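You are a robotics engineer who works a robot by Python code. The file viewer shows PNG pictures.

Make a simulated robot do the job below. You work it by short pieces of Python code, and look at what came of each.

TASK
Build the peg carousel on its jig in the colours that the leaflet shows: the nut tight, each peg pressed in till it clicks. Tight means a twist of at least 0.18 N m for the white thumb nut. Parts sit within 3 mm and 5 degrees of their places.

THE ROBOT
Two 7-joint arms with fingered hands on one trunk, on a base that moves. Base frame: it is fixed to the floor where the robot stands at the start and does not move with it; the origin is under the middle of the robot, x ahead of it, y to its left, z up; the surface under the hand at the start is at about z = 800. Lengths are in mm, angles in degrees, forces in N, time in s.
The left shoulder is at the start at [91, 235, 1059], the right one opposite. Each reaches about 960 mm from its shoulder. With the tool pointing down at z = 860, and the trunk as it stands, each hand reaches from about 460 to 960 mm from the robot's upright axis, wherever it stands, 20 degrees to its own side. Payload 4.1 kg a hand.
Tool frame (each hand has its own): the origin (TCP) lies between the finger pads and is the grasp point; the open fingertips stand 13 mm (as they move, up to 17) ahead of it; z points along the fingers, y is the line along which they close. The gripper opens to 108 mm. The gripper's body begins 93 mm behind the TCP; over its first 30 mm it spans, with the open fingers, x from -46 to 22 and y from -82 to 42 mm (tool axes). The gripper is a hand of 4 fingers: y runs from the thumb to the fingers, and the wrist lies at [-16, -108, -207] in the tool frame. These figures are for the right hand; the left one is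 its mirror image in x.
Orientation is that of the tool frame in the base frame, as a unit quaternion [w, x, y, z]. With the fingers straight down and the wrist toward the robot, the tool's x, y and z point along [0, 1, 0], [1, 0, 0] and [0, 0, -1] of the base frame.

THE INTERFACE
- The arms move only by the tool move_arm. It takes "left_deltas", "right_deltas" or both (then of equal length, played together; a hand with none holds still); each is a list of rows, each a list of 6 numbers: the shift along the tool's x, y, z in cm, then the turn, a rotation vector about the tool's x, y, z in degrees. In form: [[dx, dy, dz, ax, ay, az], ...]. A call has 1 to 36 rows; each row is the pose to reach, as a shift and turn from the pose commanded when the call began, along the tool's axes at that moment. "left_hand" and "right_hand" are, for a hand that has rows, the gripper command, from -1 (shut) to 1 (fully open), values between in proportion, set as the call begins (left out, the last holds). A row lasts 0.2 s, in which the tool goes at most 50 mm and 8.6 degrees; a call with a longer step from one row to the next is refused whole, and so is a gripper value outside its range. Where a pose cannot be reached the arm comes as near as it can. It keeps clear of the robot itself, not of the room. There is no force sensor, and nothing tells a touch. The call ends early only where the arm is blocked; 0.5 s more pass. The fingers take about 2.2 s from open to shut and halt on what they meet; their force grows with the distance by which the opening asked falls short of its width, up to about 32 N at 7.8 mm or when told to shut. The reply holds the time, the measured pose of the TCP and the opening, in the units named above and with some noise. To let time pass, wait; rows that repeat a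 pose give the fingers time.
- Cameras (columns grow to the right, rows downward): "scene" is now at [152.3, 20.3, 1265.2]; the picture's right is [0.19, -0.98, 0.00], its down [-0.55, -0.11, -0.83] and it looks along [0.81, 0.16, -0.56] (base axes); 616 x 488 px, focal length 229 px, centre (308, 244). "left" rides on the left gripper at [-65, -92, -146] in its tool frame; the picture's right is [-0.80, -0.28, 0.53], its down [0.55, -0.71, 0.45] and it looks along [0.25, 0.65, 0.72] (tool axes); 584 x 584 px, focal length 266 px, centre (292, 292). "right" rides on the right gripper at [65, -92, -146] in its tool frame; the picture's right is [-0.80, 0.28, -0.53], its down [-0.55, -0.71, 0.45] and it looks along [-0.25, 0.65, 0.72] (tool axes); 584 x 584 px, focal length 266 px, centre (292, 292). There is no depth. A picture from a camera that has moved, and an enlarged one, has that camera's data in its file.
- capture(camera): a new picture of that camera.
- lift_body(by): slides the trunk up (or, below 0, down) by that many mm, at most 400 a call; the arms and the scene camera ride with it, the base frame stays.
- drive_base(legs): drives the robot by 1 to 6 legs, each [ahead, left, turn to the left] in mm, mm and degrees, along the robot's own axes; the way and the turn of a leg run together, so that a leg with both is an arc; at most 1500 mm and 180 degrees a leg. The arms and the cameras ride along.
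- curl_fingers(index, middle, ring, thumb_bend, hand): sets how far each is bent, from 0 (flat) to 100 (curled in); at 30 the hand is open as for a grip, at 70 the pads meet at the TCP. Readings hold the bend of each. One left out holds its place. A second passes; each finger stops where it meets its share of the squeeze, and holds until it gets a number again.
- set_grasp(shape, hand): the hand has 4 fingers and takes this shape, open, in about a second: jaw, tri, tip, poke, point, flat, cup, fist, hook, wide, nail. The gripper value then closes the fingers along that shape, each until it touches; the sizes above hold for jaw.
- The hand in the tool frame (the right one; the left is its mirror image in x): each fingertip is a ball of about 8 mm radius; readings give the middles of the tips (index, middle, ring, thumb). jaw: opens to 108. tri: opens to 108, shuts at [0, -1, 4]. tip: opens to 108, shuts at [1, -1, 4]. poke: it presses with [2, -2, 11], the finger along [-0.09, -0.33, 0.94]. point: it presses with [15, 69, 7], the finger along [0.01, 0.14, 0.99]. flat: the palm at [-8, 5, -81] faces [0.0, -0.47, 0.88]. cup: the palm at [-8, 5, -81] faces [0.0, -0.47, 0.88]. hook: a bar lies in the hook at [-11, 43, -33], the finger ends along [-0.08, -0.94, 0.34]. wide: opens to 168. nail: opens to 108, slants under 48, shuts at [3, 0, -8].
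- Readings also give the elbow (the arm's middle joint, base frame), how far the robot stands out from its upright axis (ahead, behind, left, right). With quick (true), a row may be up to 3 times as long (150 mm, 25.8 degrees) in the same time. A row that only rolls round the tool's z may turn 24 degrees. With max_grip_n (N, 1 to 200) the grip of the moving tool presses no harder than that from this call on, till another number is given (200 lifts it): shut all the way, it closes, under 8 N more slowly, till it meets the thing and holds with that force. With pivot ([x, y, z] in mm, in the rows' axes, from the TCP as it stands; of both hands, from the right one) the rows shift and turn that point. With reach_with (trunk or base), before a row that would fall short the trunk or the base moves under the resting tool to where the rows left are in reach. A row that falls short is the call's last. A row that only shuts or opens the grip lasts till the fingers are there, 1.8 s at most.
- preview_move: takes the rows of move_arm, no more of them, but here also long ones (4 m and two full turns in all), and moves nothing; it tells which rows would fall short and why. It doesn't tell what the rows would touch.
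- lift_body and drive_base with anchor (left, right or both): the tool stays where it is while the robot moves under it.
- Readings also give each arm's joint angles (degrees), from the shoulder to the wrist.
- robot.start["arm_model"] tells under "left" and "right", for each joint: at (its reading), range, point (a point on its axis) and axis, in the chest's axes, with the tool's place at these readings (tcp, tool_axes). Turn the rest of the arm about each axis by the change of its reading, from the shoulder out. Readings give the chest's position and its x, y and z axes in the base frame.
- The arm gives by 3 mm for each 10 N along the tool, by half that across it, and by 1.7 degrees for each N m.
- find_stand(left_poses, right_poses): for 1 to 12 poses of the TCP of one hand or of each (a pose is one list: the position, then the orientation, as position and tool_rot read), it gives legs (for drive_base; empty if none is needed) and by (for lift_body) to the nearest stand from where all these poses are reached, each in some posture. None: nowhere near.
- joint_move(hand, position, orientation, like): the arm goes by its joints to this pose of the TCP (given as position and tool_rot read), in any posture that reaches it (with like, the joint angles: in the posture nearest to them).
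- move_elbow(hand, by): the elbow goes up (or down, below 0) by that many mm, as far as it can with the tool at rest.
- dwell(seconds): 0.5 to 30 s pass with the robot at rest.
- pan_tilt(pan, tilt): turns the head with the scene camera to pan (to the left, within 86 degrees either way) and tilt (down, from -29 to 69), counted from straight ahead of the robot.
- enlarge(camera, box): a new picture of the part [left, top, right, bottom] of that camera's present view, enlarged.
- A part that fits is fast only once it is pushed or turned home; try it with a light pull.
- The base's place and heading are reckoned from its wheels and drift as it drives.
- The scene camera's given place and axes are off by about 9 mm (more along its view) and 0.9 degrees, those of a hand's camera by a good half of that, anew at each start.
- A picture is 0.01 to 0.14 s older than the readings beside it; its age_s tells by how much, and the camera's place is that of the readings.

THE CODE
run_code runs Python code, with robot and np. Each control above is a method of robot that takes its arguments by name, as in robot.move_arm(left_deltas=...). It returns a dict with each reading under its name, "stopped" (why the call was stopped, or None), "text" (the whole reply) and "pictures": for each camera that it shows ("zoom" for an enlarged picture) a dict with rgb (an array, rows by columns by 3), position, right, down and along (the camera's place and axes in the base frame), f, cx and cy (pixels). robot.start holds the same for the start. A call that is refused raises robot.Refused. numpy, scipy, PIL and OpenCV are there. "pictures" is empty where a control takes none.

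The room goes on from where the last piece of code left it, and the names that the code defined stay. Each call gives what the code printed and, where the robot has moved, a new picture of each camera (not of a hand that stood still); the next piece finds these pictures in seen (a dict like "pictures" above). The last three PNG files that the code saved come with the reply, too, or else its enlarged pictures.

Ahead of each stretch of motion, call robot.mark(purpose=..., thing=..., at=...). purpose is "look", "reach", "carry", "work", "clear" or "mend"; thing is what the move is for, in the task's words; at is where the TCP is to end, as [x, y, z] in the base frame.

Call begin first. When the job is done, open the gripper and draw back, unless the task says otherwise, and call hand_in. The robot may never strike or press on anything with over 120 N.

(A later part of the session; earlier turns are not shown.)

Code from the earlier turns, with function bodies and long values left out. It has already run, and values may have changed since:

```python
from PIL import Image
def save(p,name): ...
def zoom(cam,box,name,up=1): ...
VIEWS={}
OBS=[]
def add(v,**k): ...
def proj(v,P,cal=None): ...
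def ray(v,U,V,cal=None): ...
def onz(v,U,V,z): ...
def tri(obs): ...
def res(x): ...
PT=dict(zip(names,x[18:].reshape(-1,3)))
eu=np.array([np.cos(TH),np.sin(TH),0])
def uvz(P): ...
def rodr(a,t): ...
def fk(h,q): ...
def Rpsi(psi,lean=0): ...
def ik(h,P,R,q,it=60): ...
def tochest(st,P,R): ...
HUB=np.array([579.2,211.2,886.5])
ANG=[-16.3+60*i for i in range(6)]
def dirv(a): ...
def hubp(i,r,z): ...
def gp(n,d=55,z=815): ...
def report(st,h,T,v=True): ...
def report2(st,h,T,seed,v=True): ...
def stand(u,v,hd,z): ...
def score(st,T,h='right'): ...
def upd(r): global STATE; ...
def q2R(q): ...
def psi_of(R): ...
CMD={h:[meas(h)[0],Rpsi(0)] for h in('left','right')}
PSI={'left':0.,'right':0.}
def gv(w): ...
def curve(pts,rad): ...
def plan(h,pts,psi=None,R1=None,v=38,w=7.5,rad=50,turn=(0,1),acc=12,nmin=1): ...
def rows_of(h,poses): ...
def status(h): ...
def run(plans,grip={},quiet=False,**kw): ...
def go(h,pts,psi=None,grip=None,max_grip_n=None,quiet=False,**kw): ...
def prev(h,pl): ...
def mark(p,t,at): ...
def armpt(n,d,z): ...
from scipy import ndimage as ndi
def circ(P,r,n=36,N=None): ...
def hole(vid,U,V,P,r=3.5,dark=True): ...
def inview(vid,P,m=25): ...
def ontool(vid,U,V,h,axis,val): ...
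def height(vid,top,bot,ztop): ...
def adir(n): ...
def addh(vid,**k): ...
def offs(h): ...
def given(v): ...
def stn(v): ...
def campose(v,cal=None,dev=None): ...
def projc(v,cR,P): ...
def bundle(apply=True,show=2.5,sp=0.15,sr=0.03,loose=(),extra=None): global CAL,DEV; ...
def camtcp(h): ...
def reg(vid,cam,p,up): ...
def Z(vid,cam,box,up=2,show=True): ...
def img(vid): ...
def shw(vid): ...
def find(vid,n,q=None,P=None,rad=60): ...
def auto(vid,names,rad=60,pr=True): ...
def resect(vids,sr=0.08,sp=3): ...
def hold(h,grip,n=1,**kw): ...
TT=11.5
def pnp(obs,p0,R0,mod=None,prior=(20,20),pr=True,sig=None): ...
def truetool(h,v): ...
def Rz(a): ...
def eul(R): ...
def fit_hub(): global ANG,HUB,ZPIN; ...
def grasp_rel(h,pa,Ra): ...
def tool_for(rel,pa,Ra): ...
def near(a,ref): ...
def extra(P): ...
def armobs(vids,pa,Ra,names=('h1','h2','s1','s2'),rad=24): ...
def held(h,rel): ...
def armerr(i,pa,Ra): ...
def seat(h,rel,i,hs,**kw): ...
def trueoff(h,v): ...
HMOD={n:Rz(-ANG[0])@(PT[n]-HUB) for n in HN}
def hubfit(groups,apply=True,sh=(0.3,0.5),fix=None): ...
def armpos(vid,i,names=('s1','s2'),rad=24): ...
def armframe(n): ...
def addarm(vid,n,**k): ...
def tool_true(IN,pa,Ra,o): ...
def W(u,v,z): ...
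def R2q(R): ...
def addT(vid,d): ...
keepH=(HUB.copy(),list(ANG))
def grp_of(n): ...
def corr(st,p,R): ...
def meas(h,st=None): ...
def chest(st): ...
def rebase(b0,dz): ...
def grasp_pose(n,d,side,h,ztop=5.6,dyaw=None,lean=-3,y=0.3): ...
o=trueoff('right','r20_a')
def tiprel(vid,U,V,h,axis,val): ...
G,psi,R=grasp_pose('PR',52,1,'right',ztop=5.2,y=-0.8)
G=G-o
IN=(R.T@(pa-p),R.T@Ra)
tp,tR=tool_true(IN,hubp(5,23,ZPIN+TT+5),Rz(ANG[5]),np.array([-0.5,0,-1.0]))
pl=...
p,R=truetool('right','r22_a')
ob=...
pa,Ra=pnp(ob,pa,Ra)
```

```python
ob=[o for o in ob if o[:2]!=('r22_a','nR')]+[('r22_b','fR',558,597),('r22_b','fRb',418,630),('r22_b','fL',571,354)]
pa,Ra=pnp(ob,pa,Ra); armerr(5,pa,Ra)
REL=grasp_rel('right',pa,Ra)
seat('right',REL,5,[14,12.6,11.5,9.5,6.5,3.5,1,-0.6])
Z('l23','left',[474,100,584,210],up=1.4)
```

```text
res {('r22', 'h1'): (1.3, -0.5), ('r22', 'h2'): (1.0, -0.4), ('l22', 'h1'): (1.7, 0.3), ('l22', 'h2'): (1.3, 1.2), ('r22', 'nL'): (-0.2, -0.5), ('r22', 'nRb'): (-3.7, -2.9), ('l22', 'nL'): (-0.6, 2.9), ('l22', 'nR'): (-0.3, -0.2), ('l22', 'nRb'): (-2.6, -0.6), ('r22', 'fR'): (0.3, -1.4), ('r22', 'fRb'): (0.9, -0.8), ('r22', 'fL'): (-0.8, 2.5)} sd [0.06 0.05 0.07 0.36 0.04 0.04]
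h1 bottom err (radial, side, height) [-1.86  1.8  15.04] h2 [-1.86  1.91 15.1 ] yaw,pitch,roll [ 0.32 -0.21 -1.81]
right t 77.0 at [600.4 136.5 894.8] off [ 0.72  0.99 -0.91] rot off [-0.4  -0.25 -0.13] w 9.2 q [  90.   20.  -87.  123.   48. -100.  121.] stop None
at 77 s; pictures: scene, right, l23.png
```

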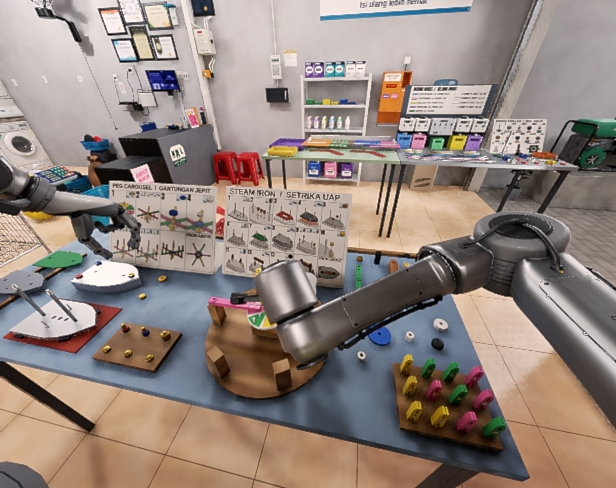

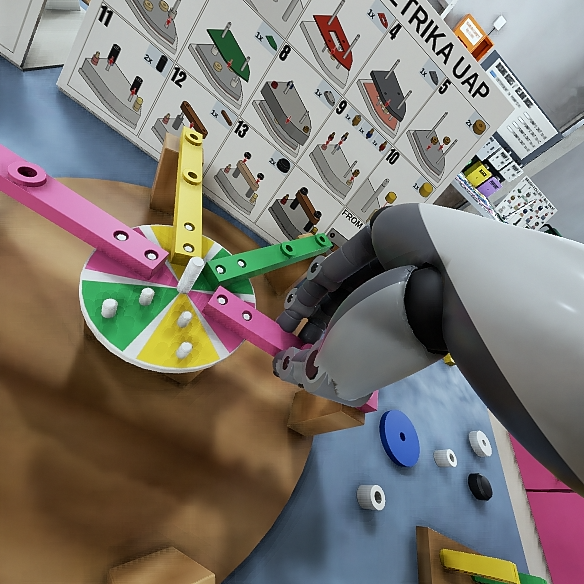

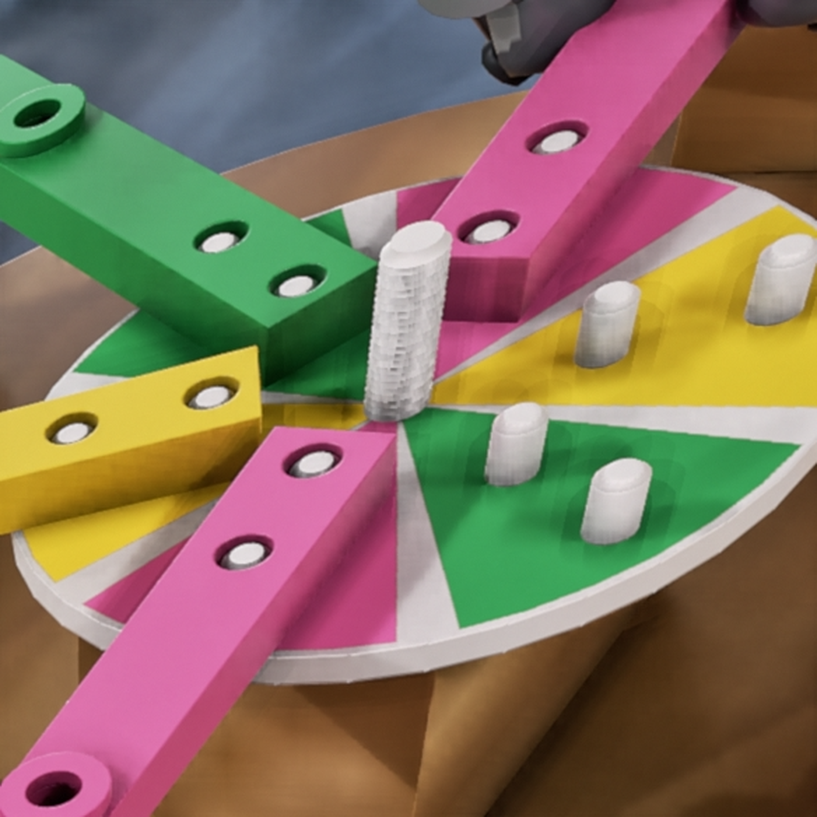

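```python
mark('clear','pink arm',CMD['right'][0]+[0,0,40])
hold('right',gv(30))
G,psi,R=grasp_pose('YR',88,-1,'right',ztop=5.2,y=-0.8); print(G,psi)
G=G-[-1,0,-1]+[0,0,32]; p=CMD['right'][0]
pl=plan('right',[p+[0,0,55],np.r_[G[:2],930],G],psi,R,turn=(0.12,0.85),rad=45,v=42); prev('right',pl)
mark('reach','yellow arm',G-[0,0,32])
run({'right':pl})
Z('r24_a','right',[190,215,410,435])
```

```text
right t 78.7 at [600.4 136.6 894.5] off [ 0.72  1.09 -1.21] rot off [-0.4  -0.25 -0.13] w 29.5 q [  90.   20.  -87.  123.   48. -100.  121.] stop None
[[10.0, 22.2, 5.3], [-8.7, 23.5, 4.0], [-27.4, -8.1, -59.6], [-0.9, -23.9, 2.5]] [58.0, 59.0, 95.0, 59.0]
[ 922.86 -124.74  813.02] 115.0623666807544
21 rows; every row is in reach
right fingertips at the last pose, as now bent (base frame): [[905.0, -108.0, 841.0], [922.0, -100.0, 842.0], [953.0, -123.0, 905.0], [935.0, -146.0, 841.0]]
right t 83.9 at [ 925.  -124.2  846.4] off [1.14 0.54 0.38] rot off [-0.07  0.02 -0.1 ] w 29.5 q [ 77.  38. -63.  45. 121. -84. -83.] stop None
at 84 s; pictures: scene, right, r24_a.png
```

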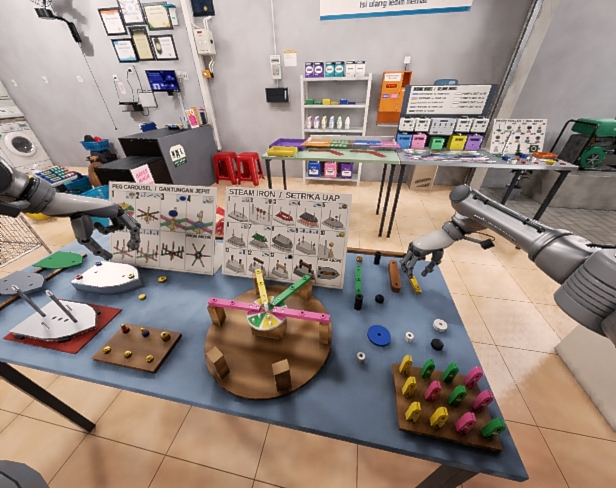

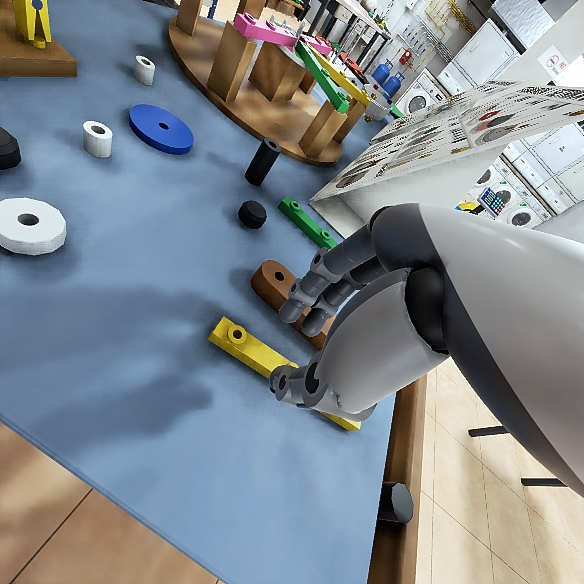

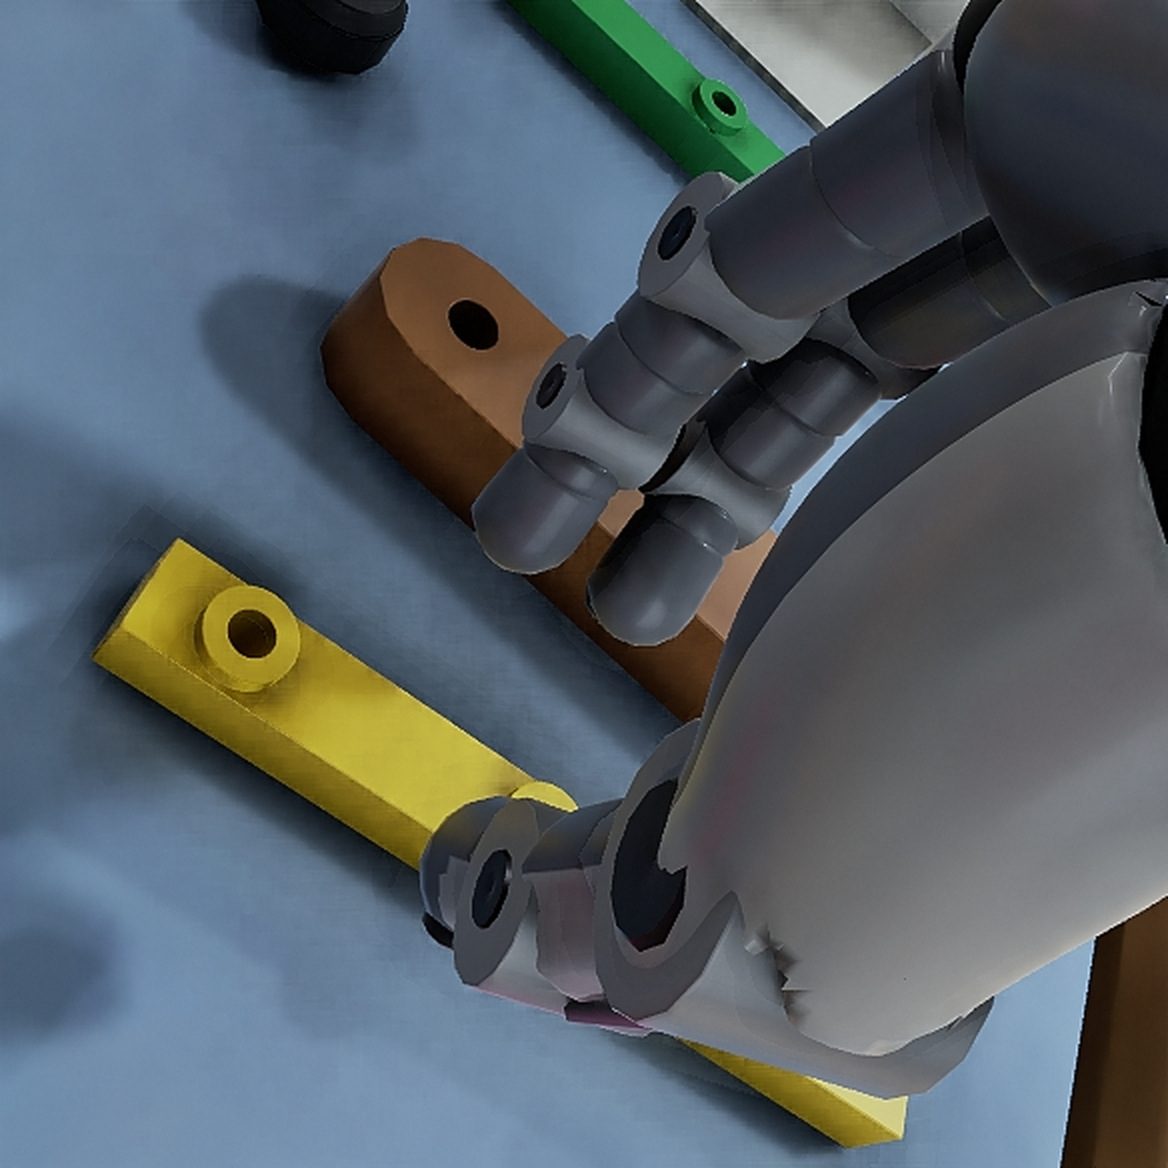

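```python
addarm('r24_a','YR',fR=(180,538),fLb=(92,657),nL=(902,1138),nLb=(847,1147)); add('r24_a',hd2=(473,324)); auto('r24_a',['YRs2','GRs1']); resect(['r24_a'],sp=1.5)
o=trueoff('right','r24_a'); print(o)
G,psi,R=grasp_pose('YR',88,-1,'right',ztop=5.5,y=-0.8,dyaw=2.5); G=G-o
go('right',[G+[0,0,16],G],psi,R1=R,v=12,acc=4,turn=(0,0.5),rad=8)
hold('right',-1,max_grip_n=20)
Z('r25_a','right',[200,255,420,475])
```

```text
r24_a YRs2 [252.32 633.75] pred err [9.3 1.8] 3.46 0.006 
r24_a GRs1 [724.39 103.3 ] pred err [ 6.82 -0.34] 3.38 0.031 
dev [-1.11 -0.41 -0.48 -0.07 -0.01 -0.03] rms px 0.6229758972504621 n 7
[ 0.12 -0.06 -0.25]
right t 85.3 at [ 922.7 -125.2  812.8] off [-0.06 -0.53 -0.17] rot off [-0.33  0.11  0.07] w 29.7 q [ 76.  37. -66.  44. 122. -81. -84.] stop None
right t 86.6 at [ 922.9 -125.3  813. ] off [ 0.14 -0.63  0.03] rot off [-0.58  0.17  0.07] w 9.5 q [ 76.  36. -66.  44. 122. -81. -84.] stop None
[[8.8, 8.9, 5.1], [-9.2, 9.7, 3.9], [-26.0, -6.9, -59.5], [-1.4, -18.8, 2.6]] [69.0, 68.0, 95.0, 63.0]
at 87 s; pictures: scene, right, r25_a.png
```

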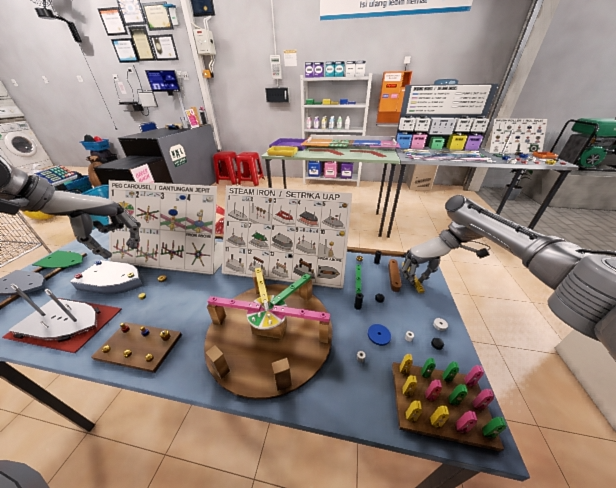

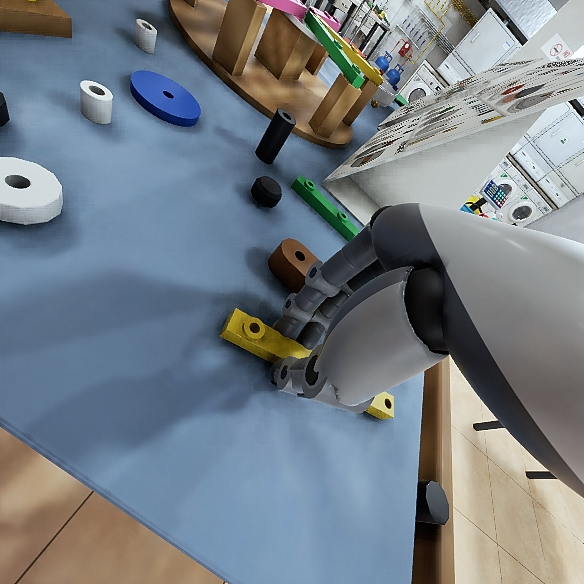

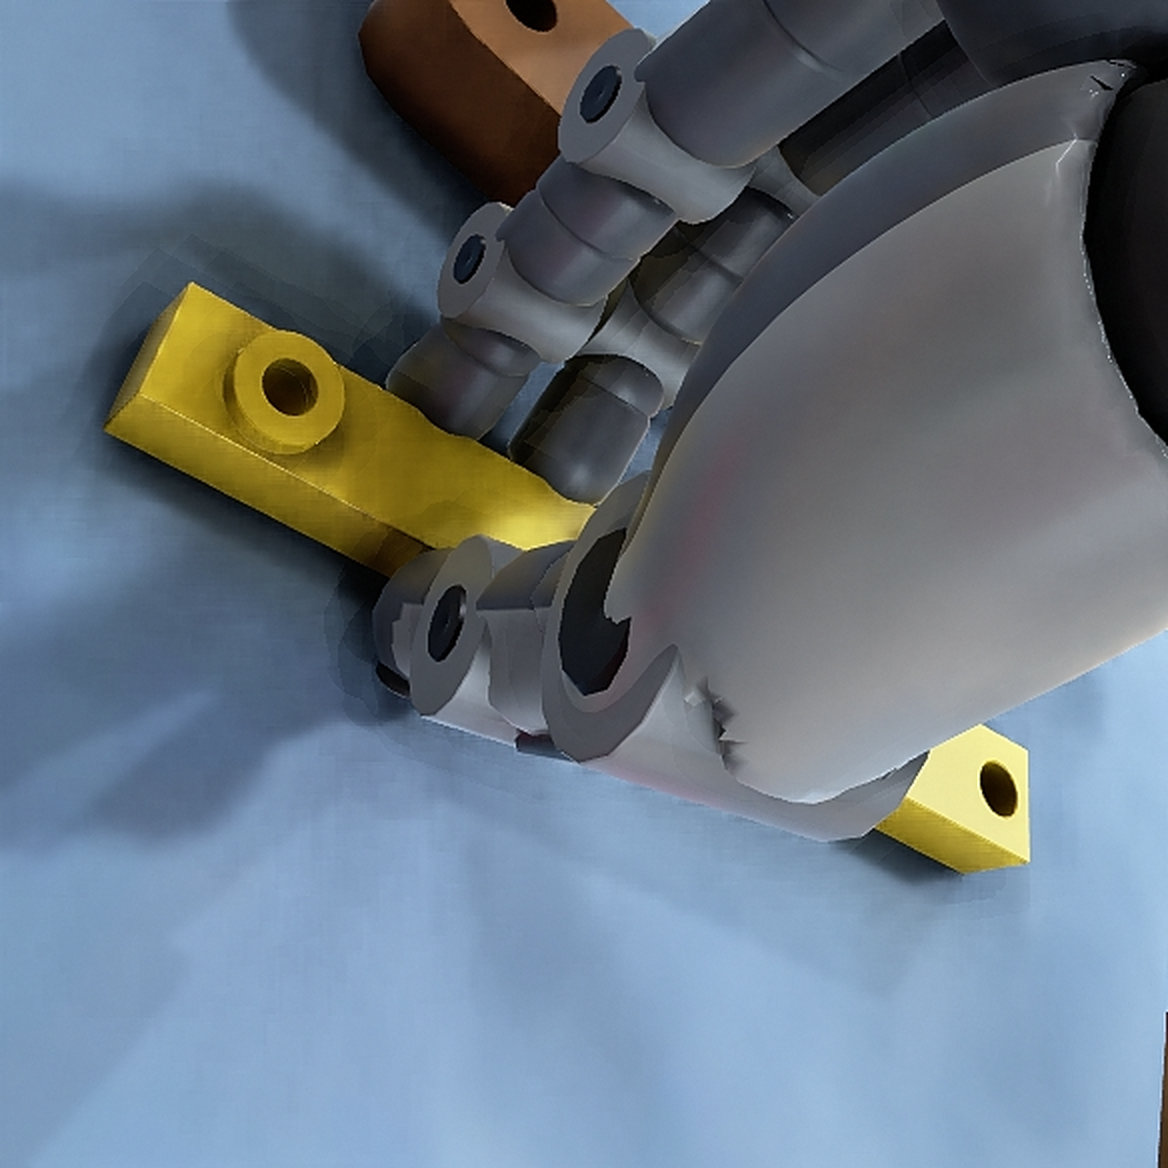

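```python
pa,Ra=armframe('YR')
ob=armobs(['r25_a'],pa,Ra,('h1','s2'),rad=70)+[('r25_a','fR',191,282),('r25_a','fL',139,394),('r25_a','fLb',104,432),('r25_a','nL',1030,862),('r25_a','nR',1028,750),('r25_a','nLb',963,875)]
pa,Ra=pnp(ob,pa,Ra); p,R=meas('right'); IN=(R.T@(pa-p),R.T@Ra); print(IN[0],eul(Ra))
tp,tR=tool_true(IN,hubp(4,23,ZPIN+TT+7),Rz(ANG[4]),np.array([0.3,1,-1.0])); print(tp,psi_of(tR))
p=CMD['right'][0]
pl=plan('right',[p+[-10,0,140],np.r_[tp[:2],955],tp],near(psi_of(tR),PSI['right']),tR,turn=(0.15,0.85),rad=35,v=42,acc=10); prev('right',pl)
mark('carry','yellow arm',tp-[0,0,18])
run({'right':pl})
Z('r26_a','right',[335,345,485,495])
Z('l26','left',[474,100,584,210])
Z('s26','scene',[225,283,320,359],show=False)
```

```text
r25_a h1 [998.82 789.34] [ -6.32 -21.83] 3.55 0.014 
r25_a s2 [290.44 386.94] [-27.3   60.08] 3.69 0.015 
res {('r25', 'h1'): (-0.3, -0.3), ('r25', 's2'): (0.3, 0.9), ('r25', 'fR'): (-0.6, 0.9), ('r25', 'fL'): (0.1, -2.2), ('r25', 'fLb'): (-1.2, -2.8), ('r25', 'nL'): (0.5, 0.8), ('r25', 'nR'): (-0.7, 1.2), ('r25', 'nLb'): (2.6, -0.9)} sd [0.13 0.22 0.22 0.71 0.3  0.19]
[-88.42  -0.74  -4.28] [-152.63   -0.13   -0.62]
[496.16 139.38 913.37] 129.7697233947641
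20 rows; every row is in reach
right fingertips at the last pose, as now bent (base frame): [[484.0, 141.0, 907.0], [497.0, 154.0, 908.0], [523.0, 151.0, 971.0], [509.0, 126.0, 908.0]]
right t 91.9 at [498.3 140.1 909.9] off [ 2.14  0.72 -3.47] rot off [-0.01  0.29 -0.14] w 6.8 q [ 94.  31. -81. 120. 101. -42. -13.] stop None
at 92 s; pictures: scene, right, r26_a.png, l26.png
```

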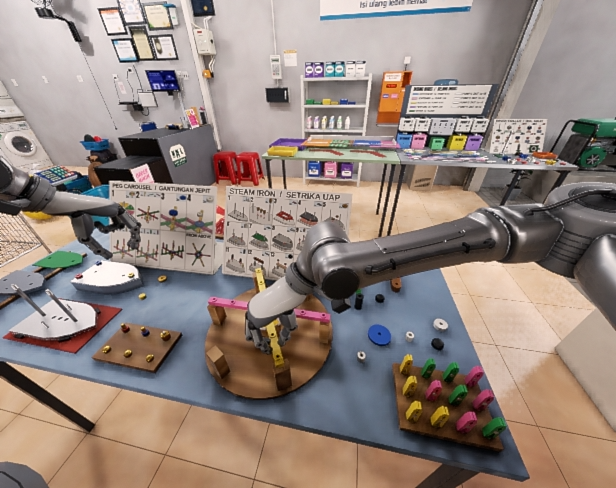

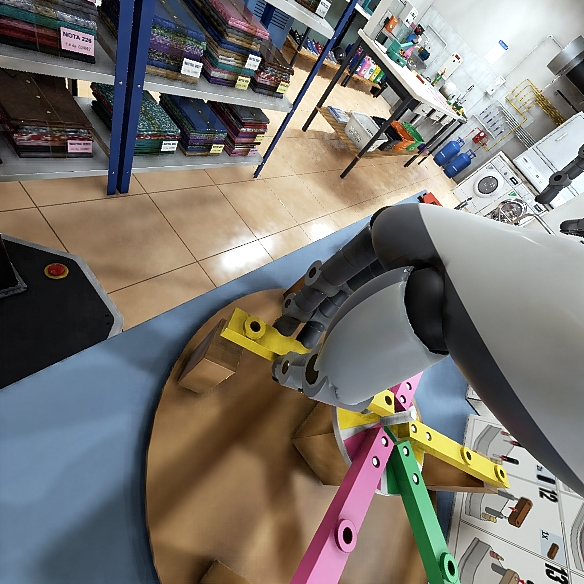

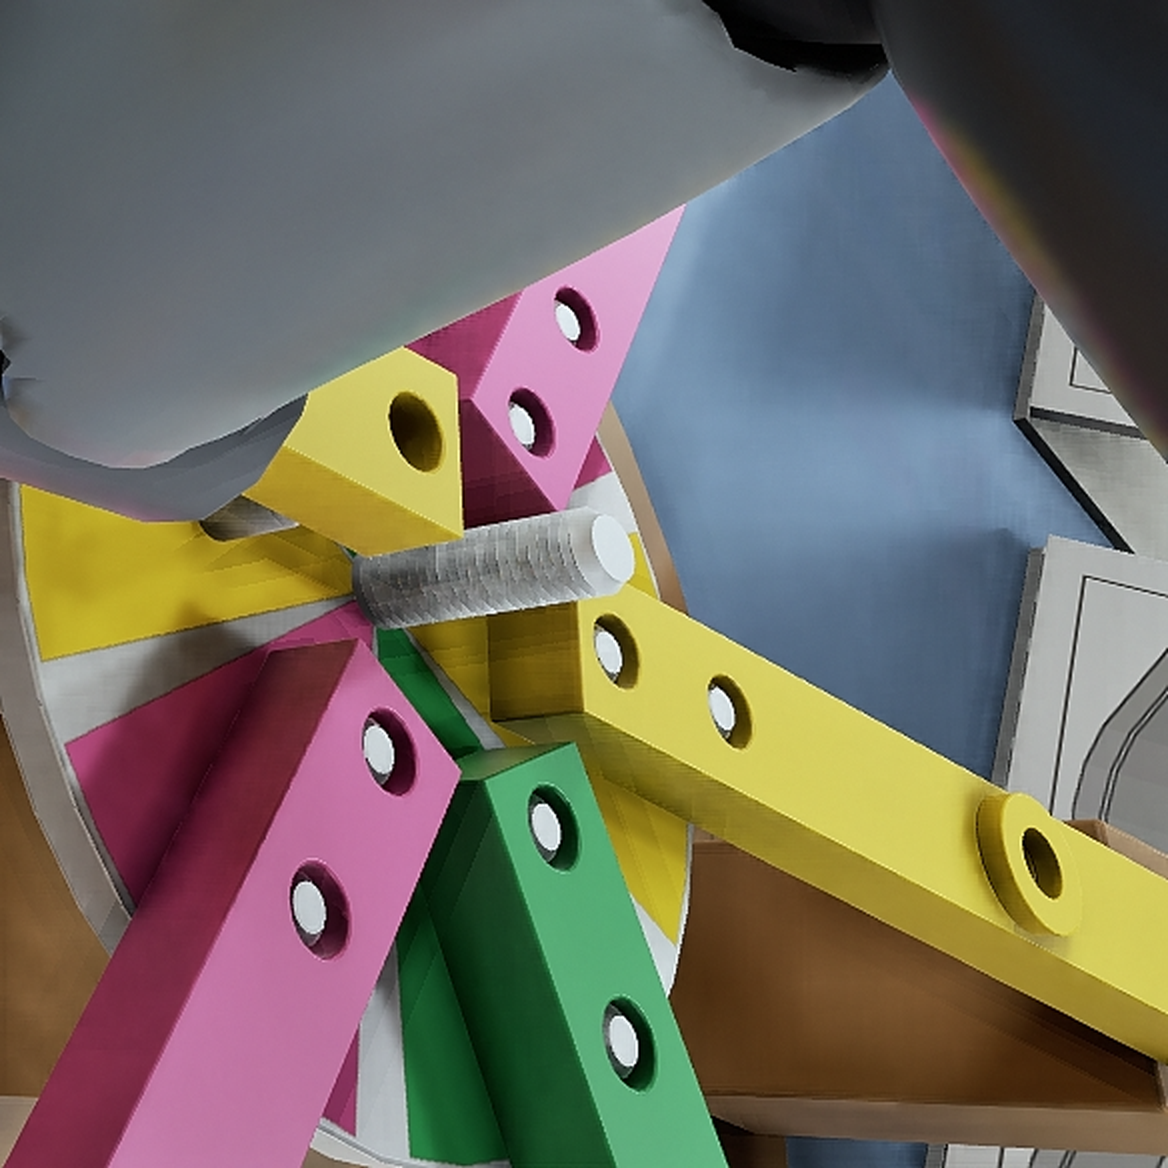

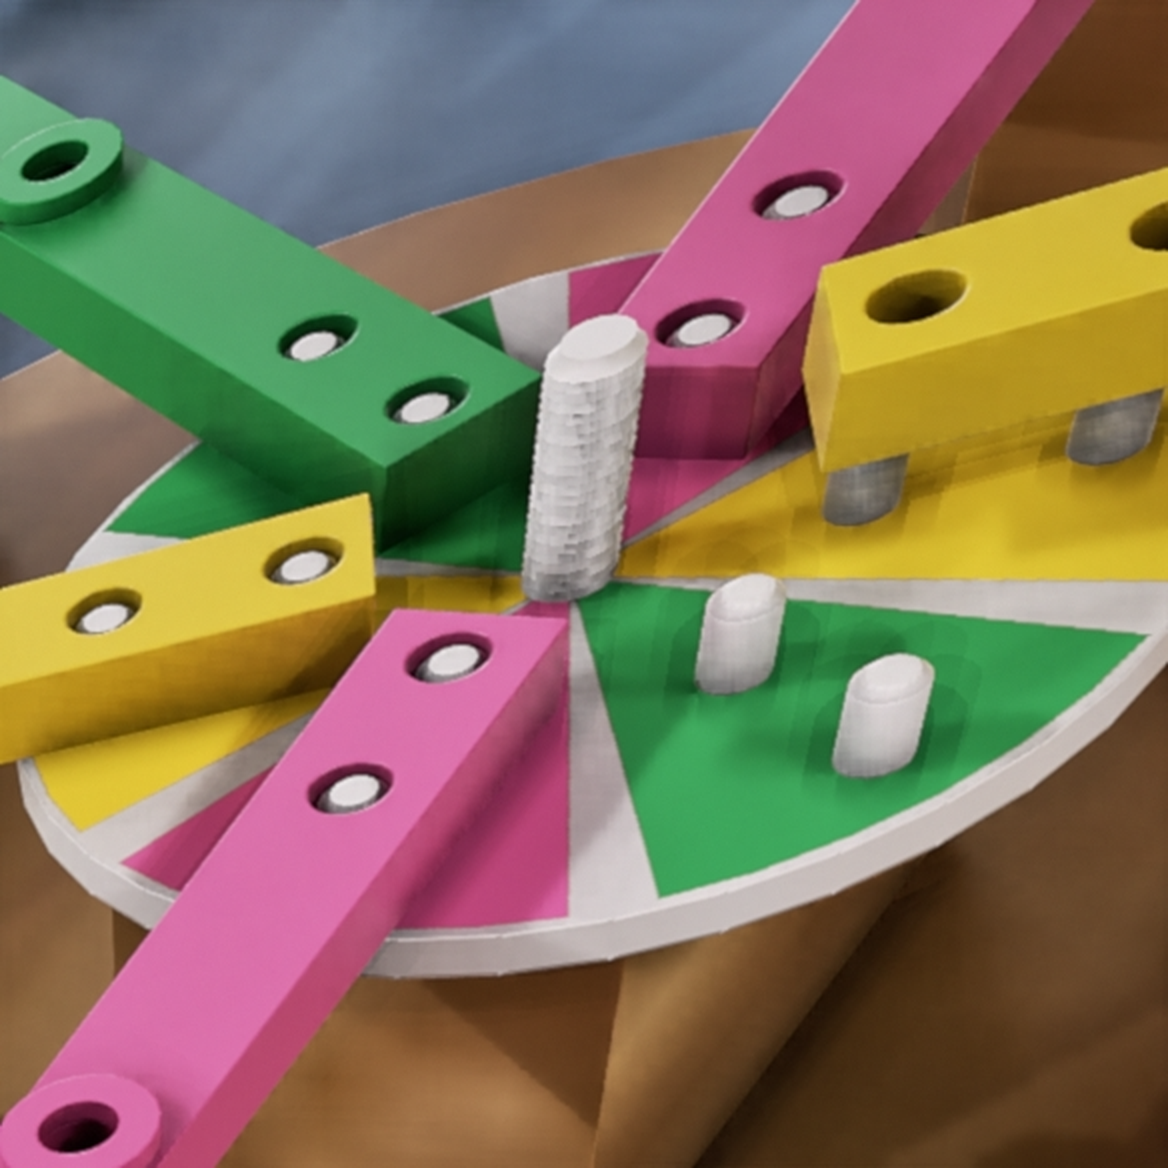

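```python
def blob(vid,P,q=None,r=2.1,rad=40,dark=False,chan='min'):
    v=VIEWS[vid]; q=proj(vid,P) if q is None else np.array(q,float); up=v['up']
    g=v['rgb'].astype(np.float32); g=g.min(2) if chan=='min' else g.max(2)
    E=(proj(v,circ(P,r,24))-proj(v,P)); xs=np.arange(-rad,rad+1,2.); X,Y=np.meshgrid(xs,xs)
    def samp(k): return np.stack([ndi.map_coordinates(g,[(q[1]+Y+k*e[1])/up-.5,(q[0]+X+k*e[0])/up-.5],order=1,mode='nearest') for e in E])
    sc=np.sort((samp(1.3)-samp(0.72))*(1 if dark else -1),0)[:18].mean(0); i=np.unravel_index(sc.argmax(),sc.shape)
    return hole(vid,q[0]+X[i],q[1]+Y[i],P,r=r,dark=dark)
def autopins(vid,ii,rad=40):
    out={}
    for i in ii:
        for k in 'io':
            n='p%d%s'%(i,k)
            if inview(vid,PT[n]):
                c,r,e=blob(vid,PT[n],rad=rad); ok=e<0.05 and 1.75<r<2.45; out[n]=(c.round().tolist(),round(r,2),round(e,3),ok)
                if ok: add(vid,**{n:c})
    print(vid,out)
autopins('r26_a',[0,1,2,5],rad=50); autopins('l26',[0,1,2,5])
add('r26_a',stud=(612,549),c4b=(40,660),c5a=(65,744),c5b=(356,1131),c0a=(410,1156),c1a=(676,950))
add('l26',stud=(601,338),p3i=(751,592),p3o=(897,672),c0b=(106,531),c1b=(80,830),c2a=(120,863),c2b=(567,916),c3a=(660,897),c3b=(1149,634),c0a=(489,298),c5b=(568,271))
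hubfit([['r26_a'],['l26']]); print(trueoff('right','r26_a'))
Z('r26_b','right',[200,280,300,380],show=False)
p,R=truetool('right','r26_a'); pa,Ra=p+R@IN[0],R@IN[1]
ob=armobs(['r26_a','l26'],pa,Ra,('h1',),rad=70)+armobs(['r26_b'],pa,Ra,('s2',),rad=70)+[('r26_a','nR',457,376),('r26_a','nL',463,538),('r26_a','nLb',364,557),('l26','nL',822,266),('l26','nR',838,375),('l26','nRb',823,472)]
pa,Ra=pnp(ob,pa,Ra); armerr(4,pa,Ra); print(R.T@(pa-p))
shw('l26'); import os
for f in ('l26.png',): os.remove(f)
```

```text
r26_a {'p0i': ([547.0, 827.0], np.float64(2.01), np.float64(0.018), np.True_), 'p0o': ([624.0, 1041.0], np.float64(2.01), np.float64(0.013), np.True_), 'p1i': ([609.0, 652.0], np.float64(2.01), np.float64(0.016), np.True_), 'p1o': ([722.0, 709.0], np.float64(2.01), np.float64(0.023), np.True_), 'p2i': ([522.0, 425.0], np.float64(2.0), np.float64(0.032), np.True_), 'p2o': ([568.0, 322.0], np.float64(2.0), np.float64(0.028), np.True_), 'p5i': ([379.0, 750.0], np.float64(2.03), np.float64(0.012), np.True_), 'p5o': ([310.0, 907.0], np.float64(2.01), np.float64(0.008), np.True_)}
l26 {'p0i': ([425.0, 408.0], np.float64(2.08), np.float64(0.015), np.True_), 'p0o': ([313.0, 346.0], np.float64(2.07), np.float64(0.016), np.True_), 'p1i': ([304.0, 566.0], np.float64(2.06), np.float64(0.011), np.True_), 'p1o': ([105.0, 618.0], np.float64(2.06), np.float64(0.017), np.True_), 'p2i': ([453.0, 660.0], np.float64(2.08), np.float64(0.012), np.True_), 'p2o': ([354.0, 791.0], np.float64(2.08), np.float64(0.011), np.True_), 'p5i': ([704.0, 329.0], np.float64(2.05), np.float64(0.012), np.True_), 'p5o': ([801.0, 201.0], np.float64(2.04), np.float64(0.014), np.True_)}
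hub shift [ 0.05 -0.04  0.65] rms 1.2320238535211985 {('right', 91.9): array([-2.55,  0.69, -0.17, -0.01, -0.06,  0.01]), ('left', 91.9): array([-0.17,  1.29, -1.29,  0.04,  0.02, -0.  ])}
[-0.28  1.38 -3.68]
r26_a h1 [415.82 431.67] [  2.53 -24.88] 3.5 0.011 
l26 h1 [915.02 296.96] [ 2.79 13.03] 3.46 0.009 
r26_b s2 [647.47 543.83] [  7.7  -17.46] 3.46 0.005 
res {('r26', 'h1'): (-0.3, 0.1), ('l26', 'h1'): (0.6, -0.1), ('r26', 's2'): (0.1, -0.0), ('r26', 'nR'): (-0.6, 0.6), ('r26', 'nL'): (0.4, 0.4), ('r26', 'nLb'): (4.8, -0.1), ('l26', 'nL'): (-1.4, 2.4), ('l26', 'nR'): (2.6, -1.3), ('l26', 'nRb'): (-2.0, 1.2)} sd [0.04 0.05 0.05 0.53 0.08 0.06]
h1 bottom err (radial, side, height) [ 0.15 -3.05 14.98] h2 [ 0.15 -3.1  15.01] yaw,pitch,roll [-0.15 -0.11  0.29]
[-88.3    1.59  -4.51]
at 92 s; pictures: 167_zoom.png
```

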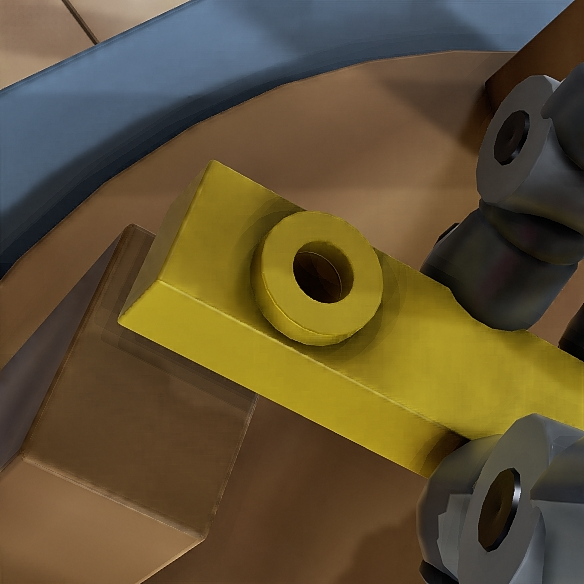

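```python
def noimg(): Image.new('RGB',(8,8)).save('none.png')
REL=grasp_rel('right',pa,Ra)
seat('right',REL,4,[14.3,13.2,12.2,11,9,6,3,1,-0.6])
Z('l27','left',[474,100,584,210],up=1.4)
```

```text
right t 94.2 at [499.6 137.3 895.1] off [ 1.05  0.25 -2.54] rot off [-0.11 -0.   -0.3 ] w 6.8 q [ 92.  30. -83. 120.  99. -41. -13.] stop None
at 94 s; pictures: scene, right, l27.png
```

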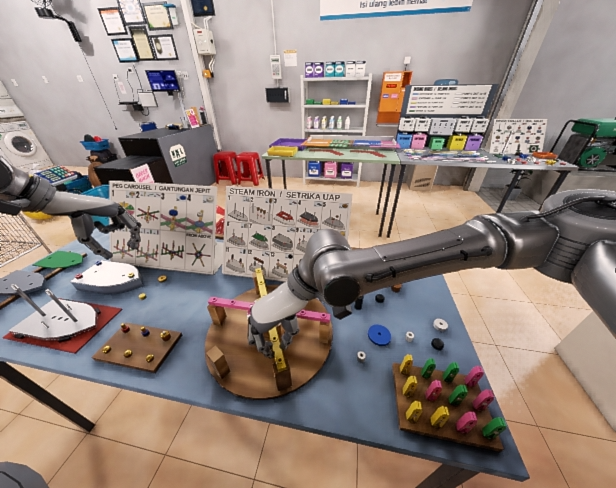

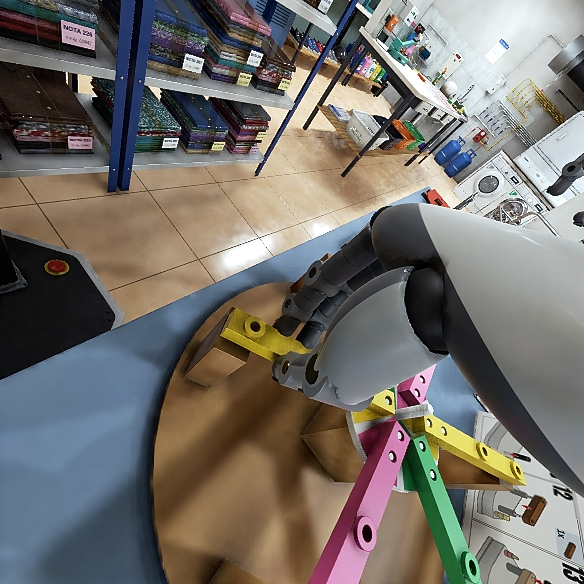

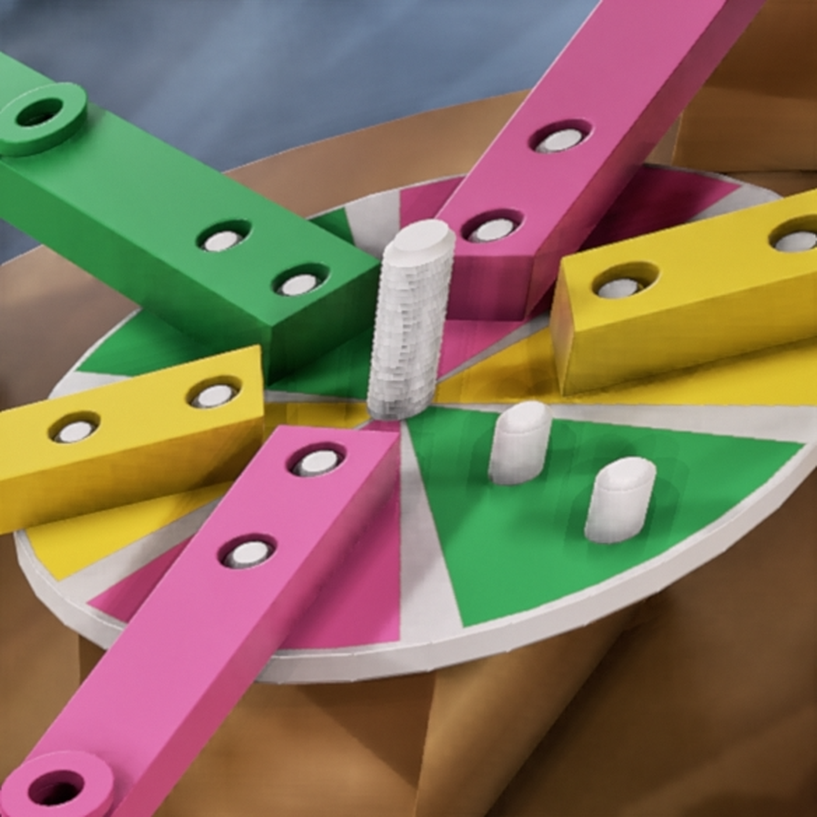

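```python
mark('clear','yellow arm',CMD['right'][0]+[0,0,40])
hold('right',gv(28))
G,psi,R=grasp_pose('GR',119,-1,'right',ztop=5.5,y=0,dyaw=2.5); print(G,uvz(G),psi)
G=G-[0,0,-0.5]+[0,0,36]; p=CMD['right'][0]
pl=plan('right',[p+[0,0,60],np.r_[G[:2],945]-8*eu,G],psi,R,turn=(0.12,0.8),rad=40,v=40); prev('right',pl)
mark('reach','green arm',G-[0,0,36])
run({'right':pl})
Z('r28_a','right',[200,215,420,435])
Z('s28','scene',[318,225,408,320])
```

```text
right t 95.8 at [499.4 137.1 895.1] off [ 0.85  0.05 -2.54] rot off [-0.25  0.07 -0.3 ] w 28.7 q [ 92.  30. -83. 120.  99. -41. -13.] stop None
[[8.9, 21.6, 4.1], [-8.5, 21.6, 4.3], [-27.0, -6.9, -60.3], [-0.8, -22.6, 2.6]] [60.0, 59.0, 95.0, 59.0]
[808.84  30.96 812.71] [ 793.16 -161.48  812.71] 106.68465823405091
15 rows; every row is in reach
right fingertips at the last pose, as now bent (base frame): [[794.0, 49.0, 845.0], [811.0, 55.0, 845.0], [838.0, 29.0, 907.0], [817.0, 10.0, 844.0]]
right t 99.3 at [807.9  30.4 849. ] off [-0.94 -0.56 -0.21] rot off [-0.01  0.14 -0.23] w 28.7 q [ 79.  41. -74.  84. 115. -54. -44.] stop None
at 99 s; pictures: scene, right, r28_a.png, s28.png
```

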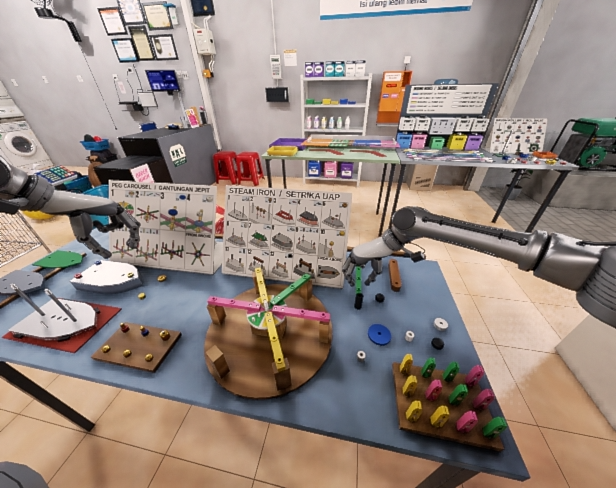

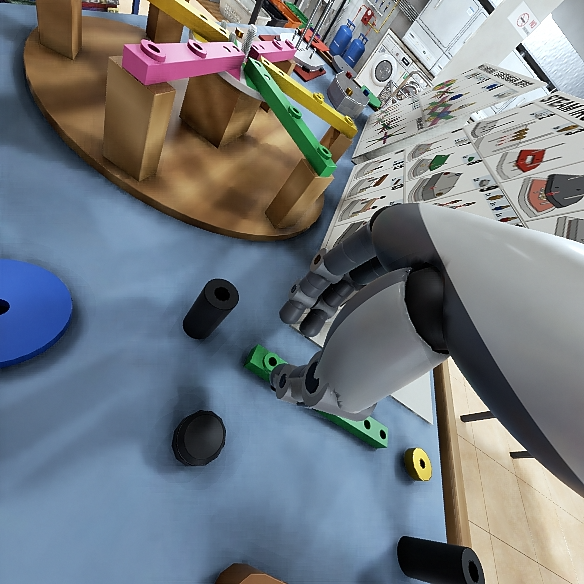

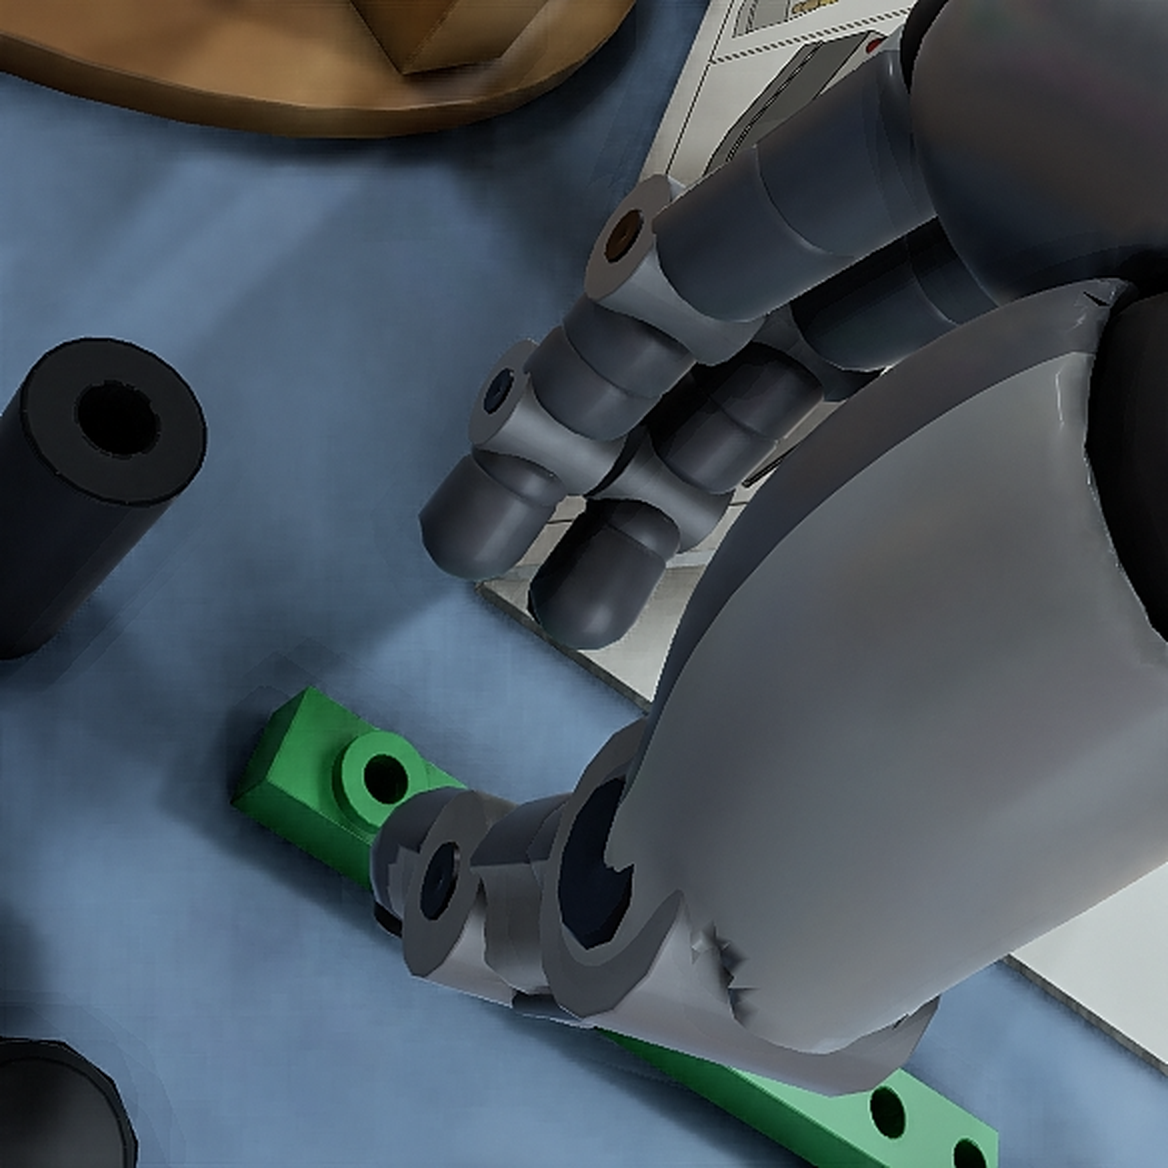

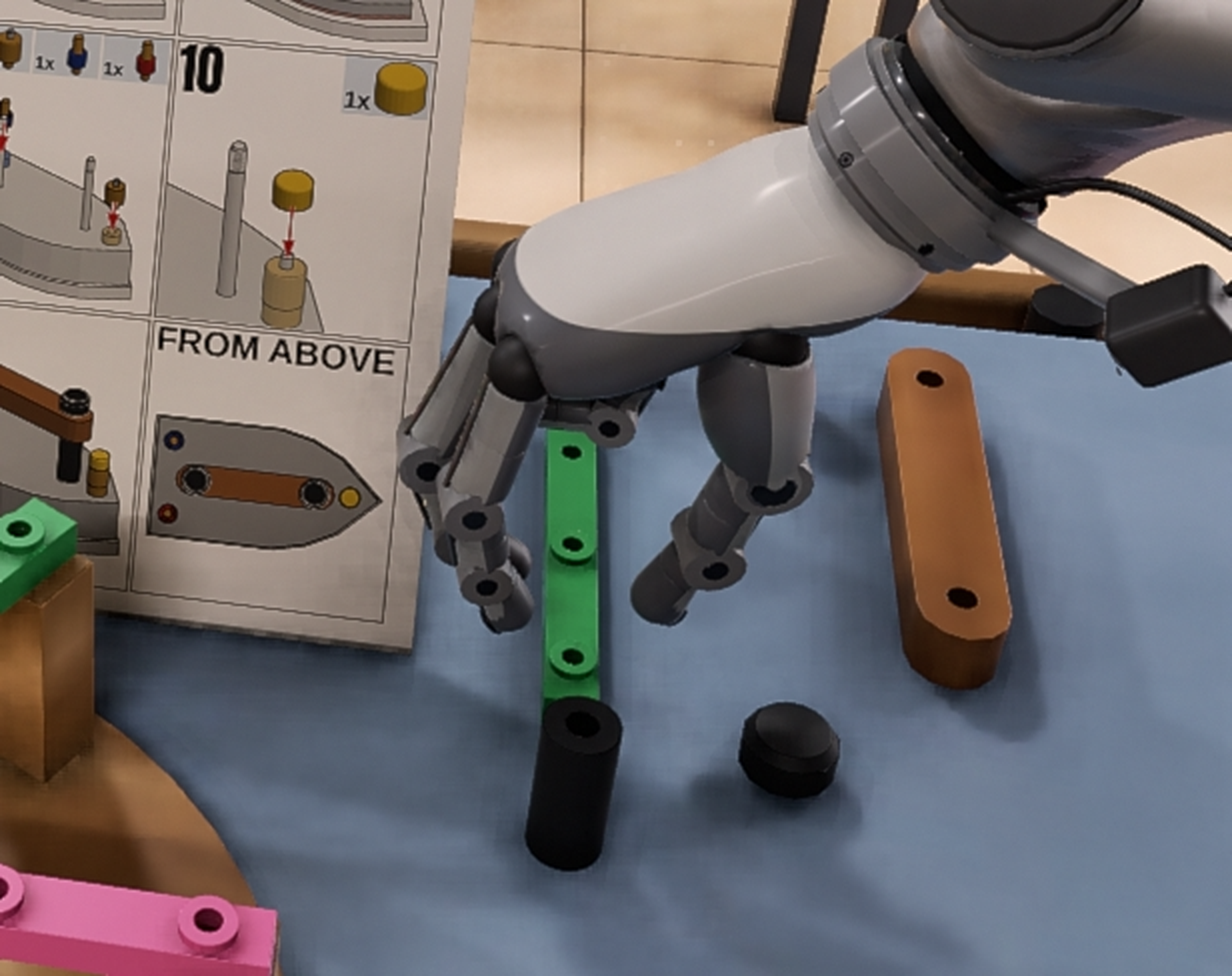

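```python
auto('r28_a',['GRs2','GRh2']); add('r28_a',k1=(118,417)); resect(['r28_a'],sp=1.5); o=trueoff('right','r28_a'); print(o)
auto('s28',['GRs2','GRs1','GRh2'],rad=30,pr=False); add('s28',hd2=(962,597),hd1=(930,378),k1=(581,724)); resect(['s28'],sr=0.04)
c,d=ray('s28',398,440); P=c+d*(803-c@eu)/(d@eu); print('knuckle',uvz(P),'leaflet corner',uvz(onz('s28',411,654,806.7)))
G,psi,R=grasp_pose('GR',119,-1,'right',ztop=5.7,y=0,dyaw=2.5); G=G-o
go('right',[G+[0,0,16],G],psi,R1=R,v=12,acc=4,turn=(0,0.5),rad=8)
hold('right',-1,max_grip_n=24)
Z('r29_a','right',[230,255,450,475])
```

```text
r28_a GRs2 [386.15 779.1 ] pred err [-0.55  9.47] 3.53 0.005 
r28_a GRh2 [ 888.21 1112.67] pred err [ 3.87 10.94] 3.74 0.013 
dev [-0.53  1.75 -0.61 -0.02  0.05 -0.03] rms px 0.2866059522065602 n 3
[-1.54  1.12 -0.89]
dev [-0.03 -0.55  1.31  0.01  0.01 -0.  ] rms px 0.5330666710289765 n 6
knuckle [ 803.   -103.53  892.13] leaflet corner [ 802.01 -113.67  806.7 ]
right t 100.8 at [809.8  28.2 813.7] off [-0.57 -1.65  0.3 ] rot off [-0.45 -0.04 -0.23] w 29.0 q [ 77.  39. -76.  82. 114. -52. -47.] stop None
right t 102.3 at [812.1  30.  813.6] off [1.73 0.15 0.2 ] rot off [-0.45 -0.04 -0.23] w 8.4 q [ 77.  39. -76.  82. 114. -52. -47.] stop None
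[[8.2, 10.3, 4.0], [-10.3, 10.1, 3.8], [-27.7, -6.5, -64.6], [-0.2, -16.2, 2.9]] [68.0, 69.0, 98.0, 64.0]
at 102 s; pictures: scene, right, r29_a.png
```

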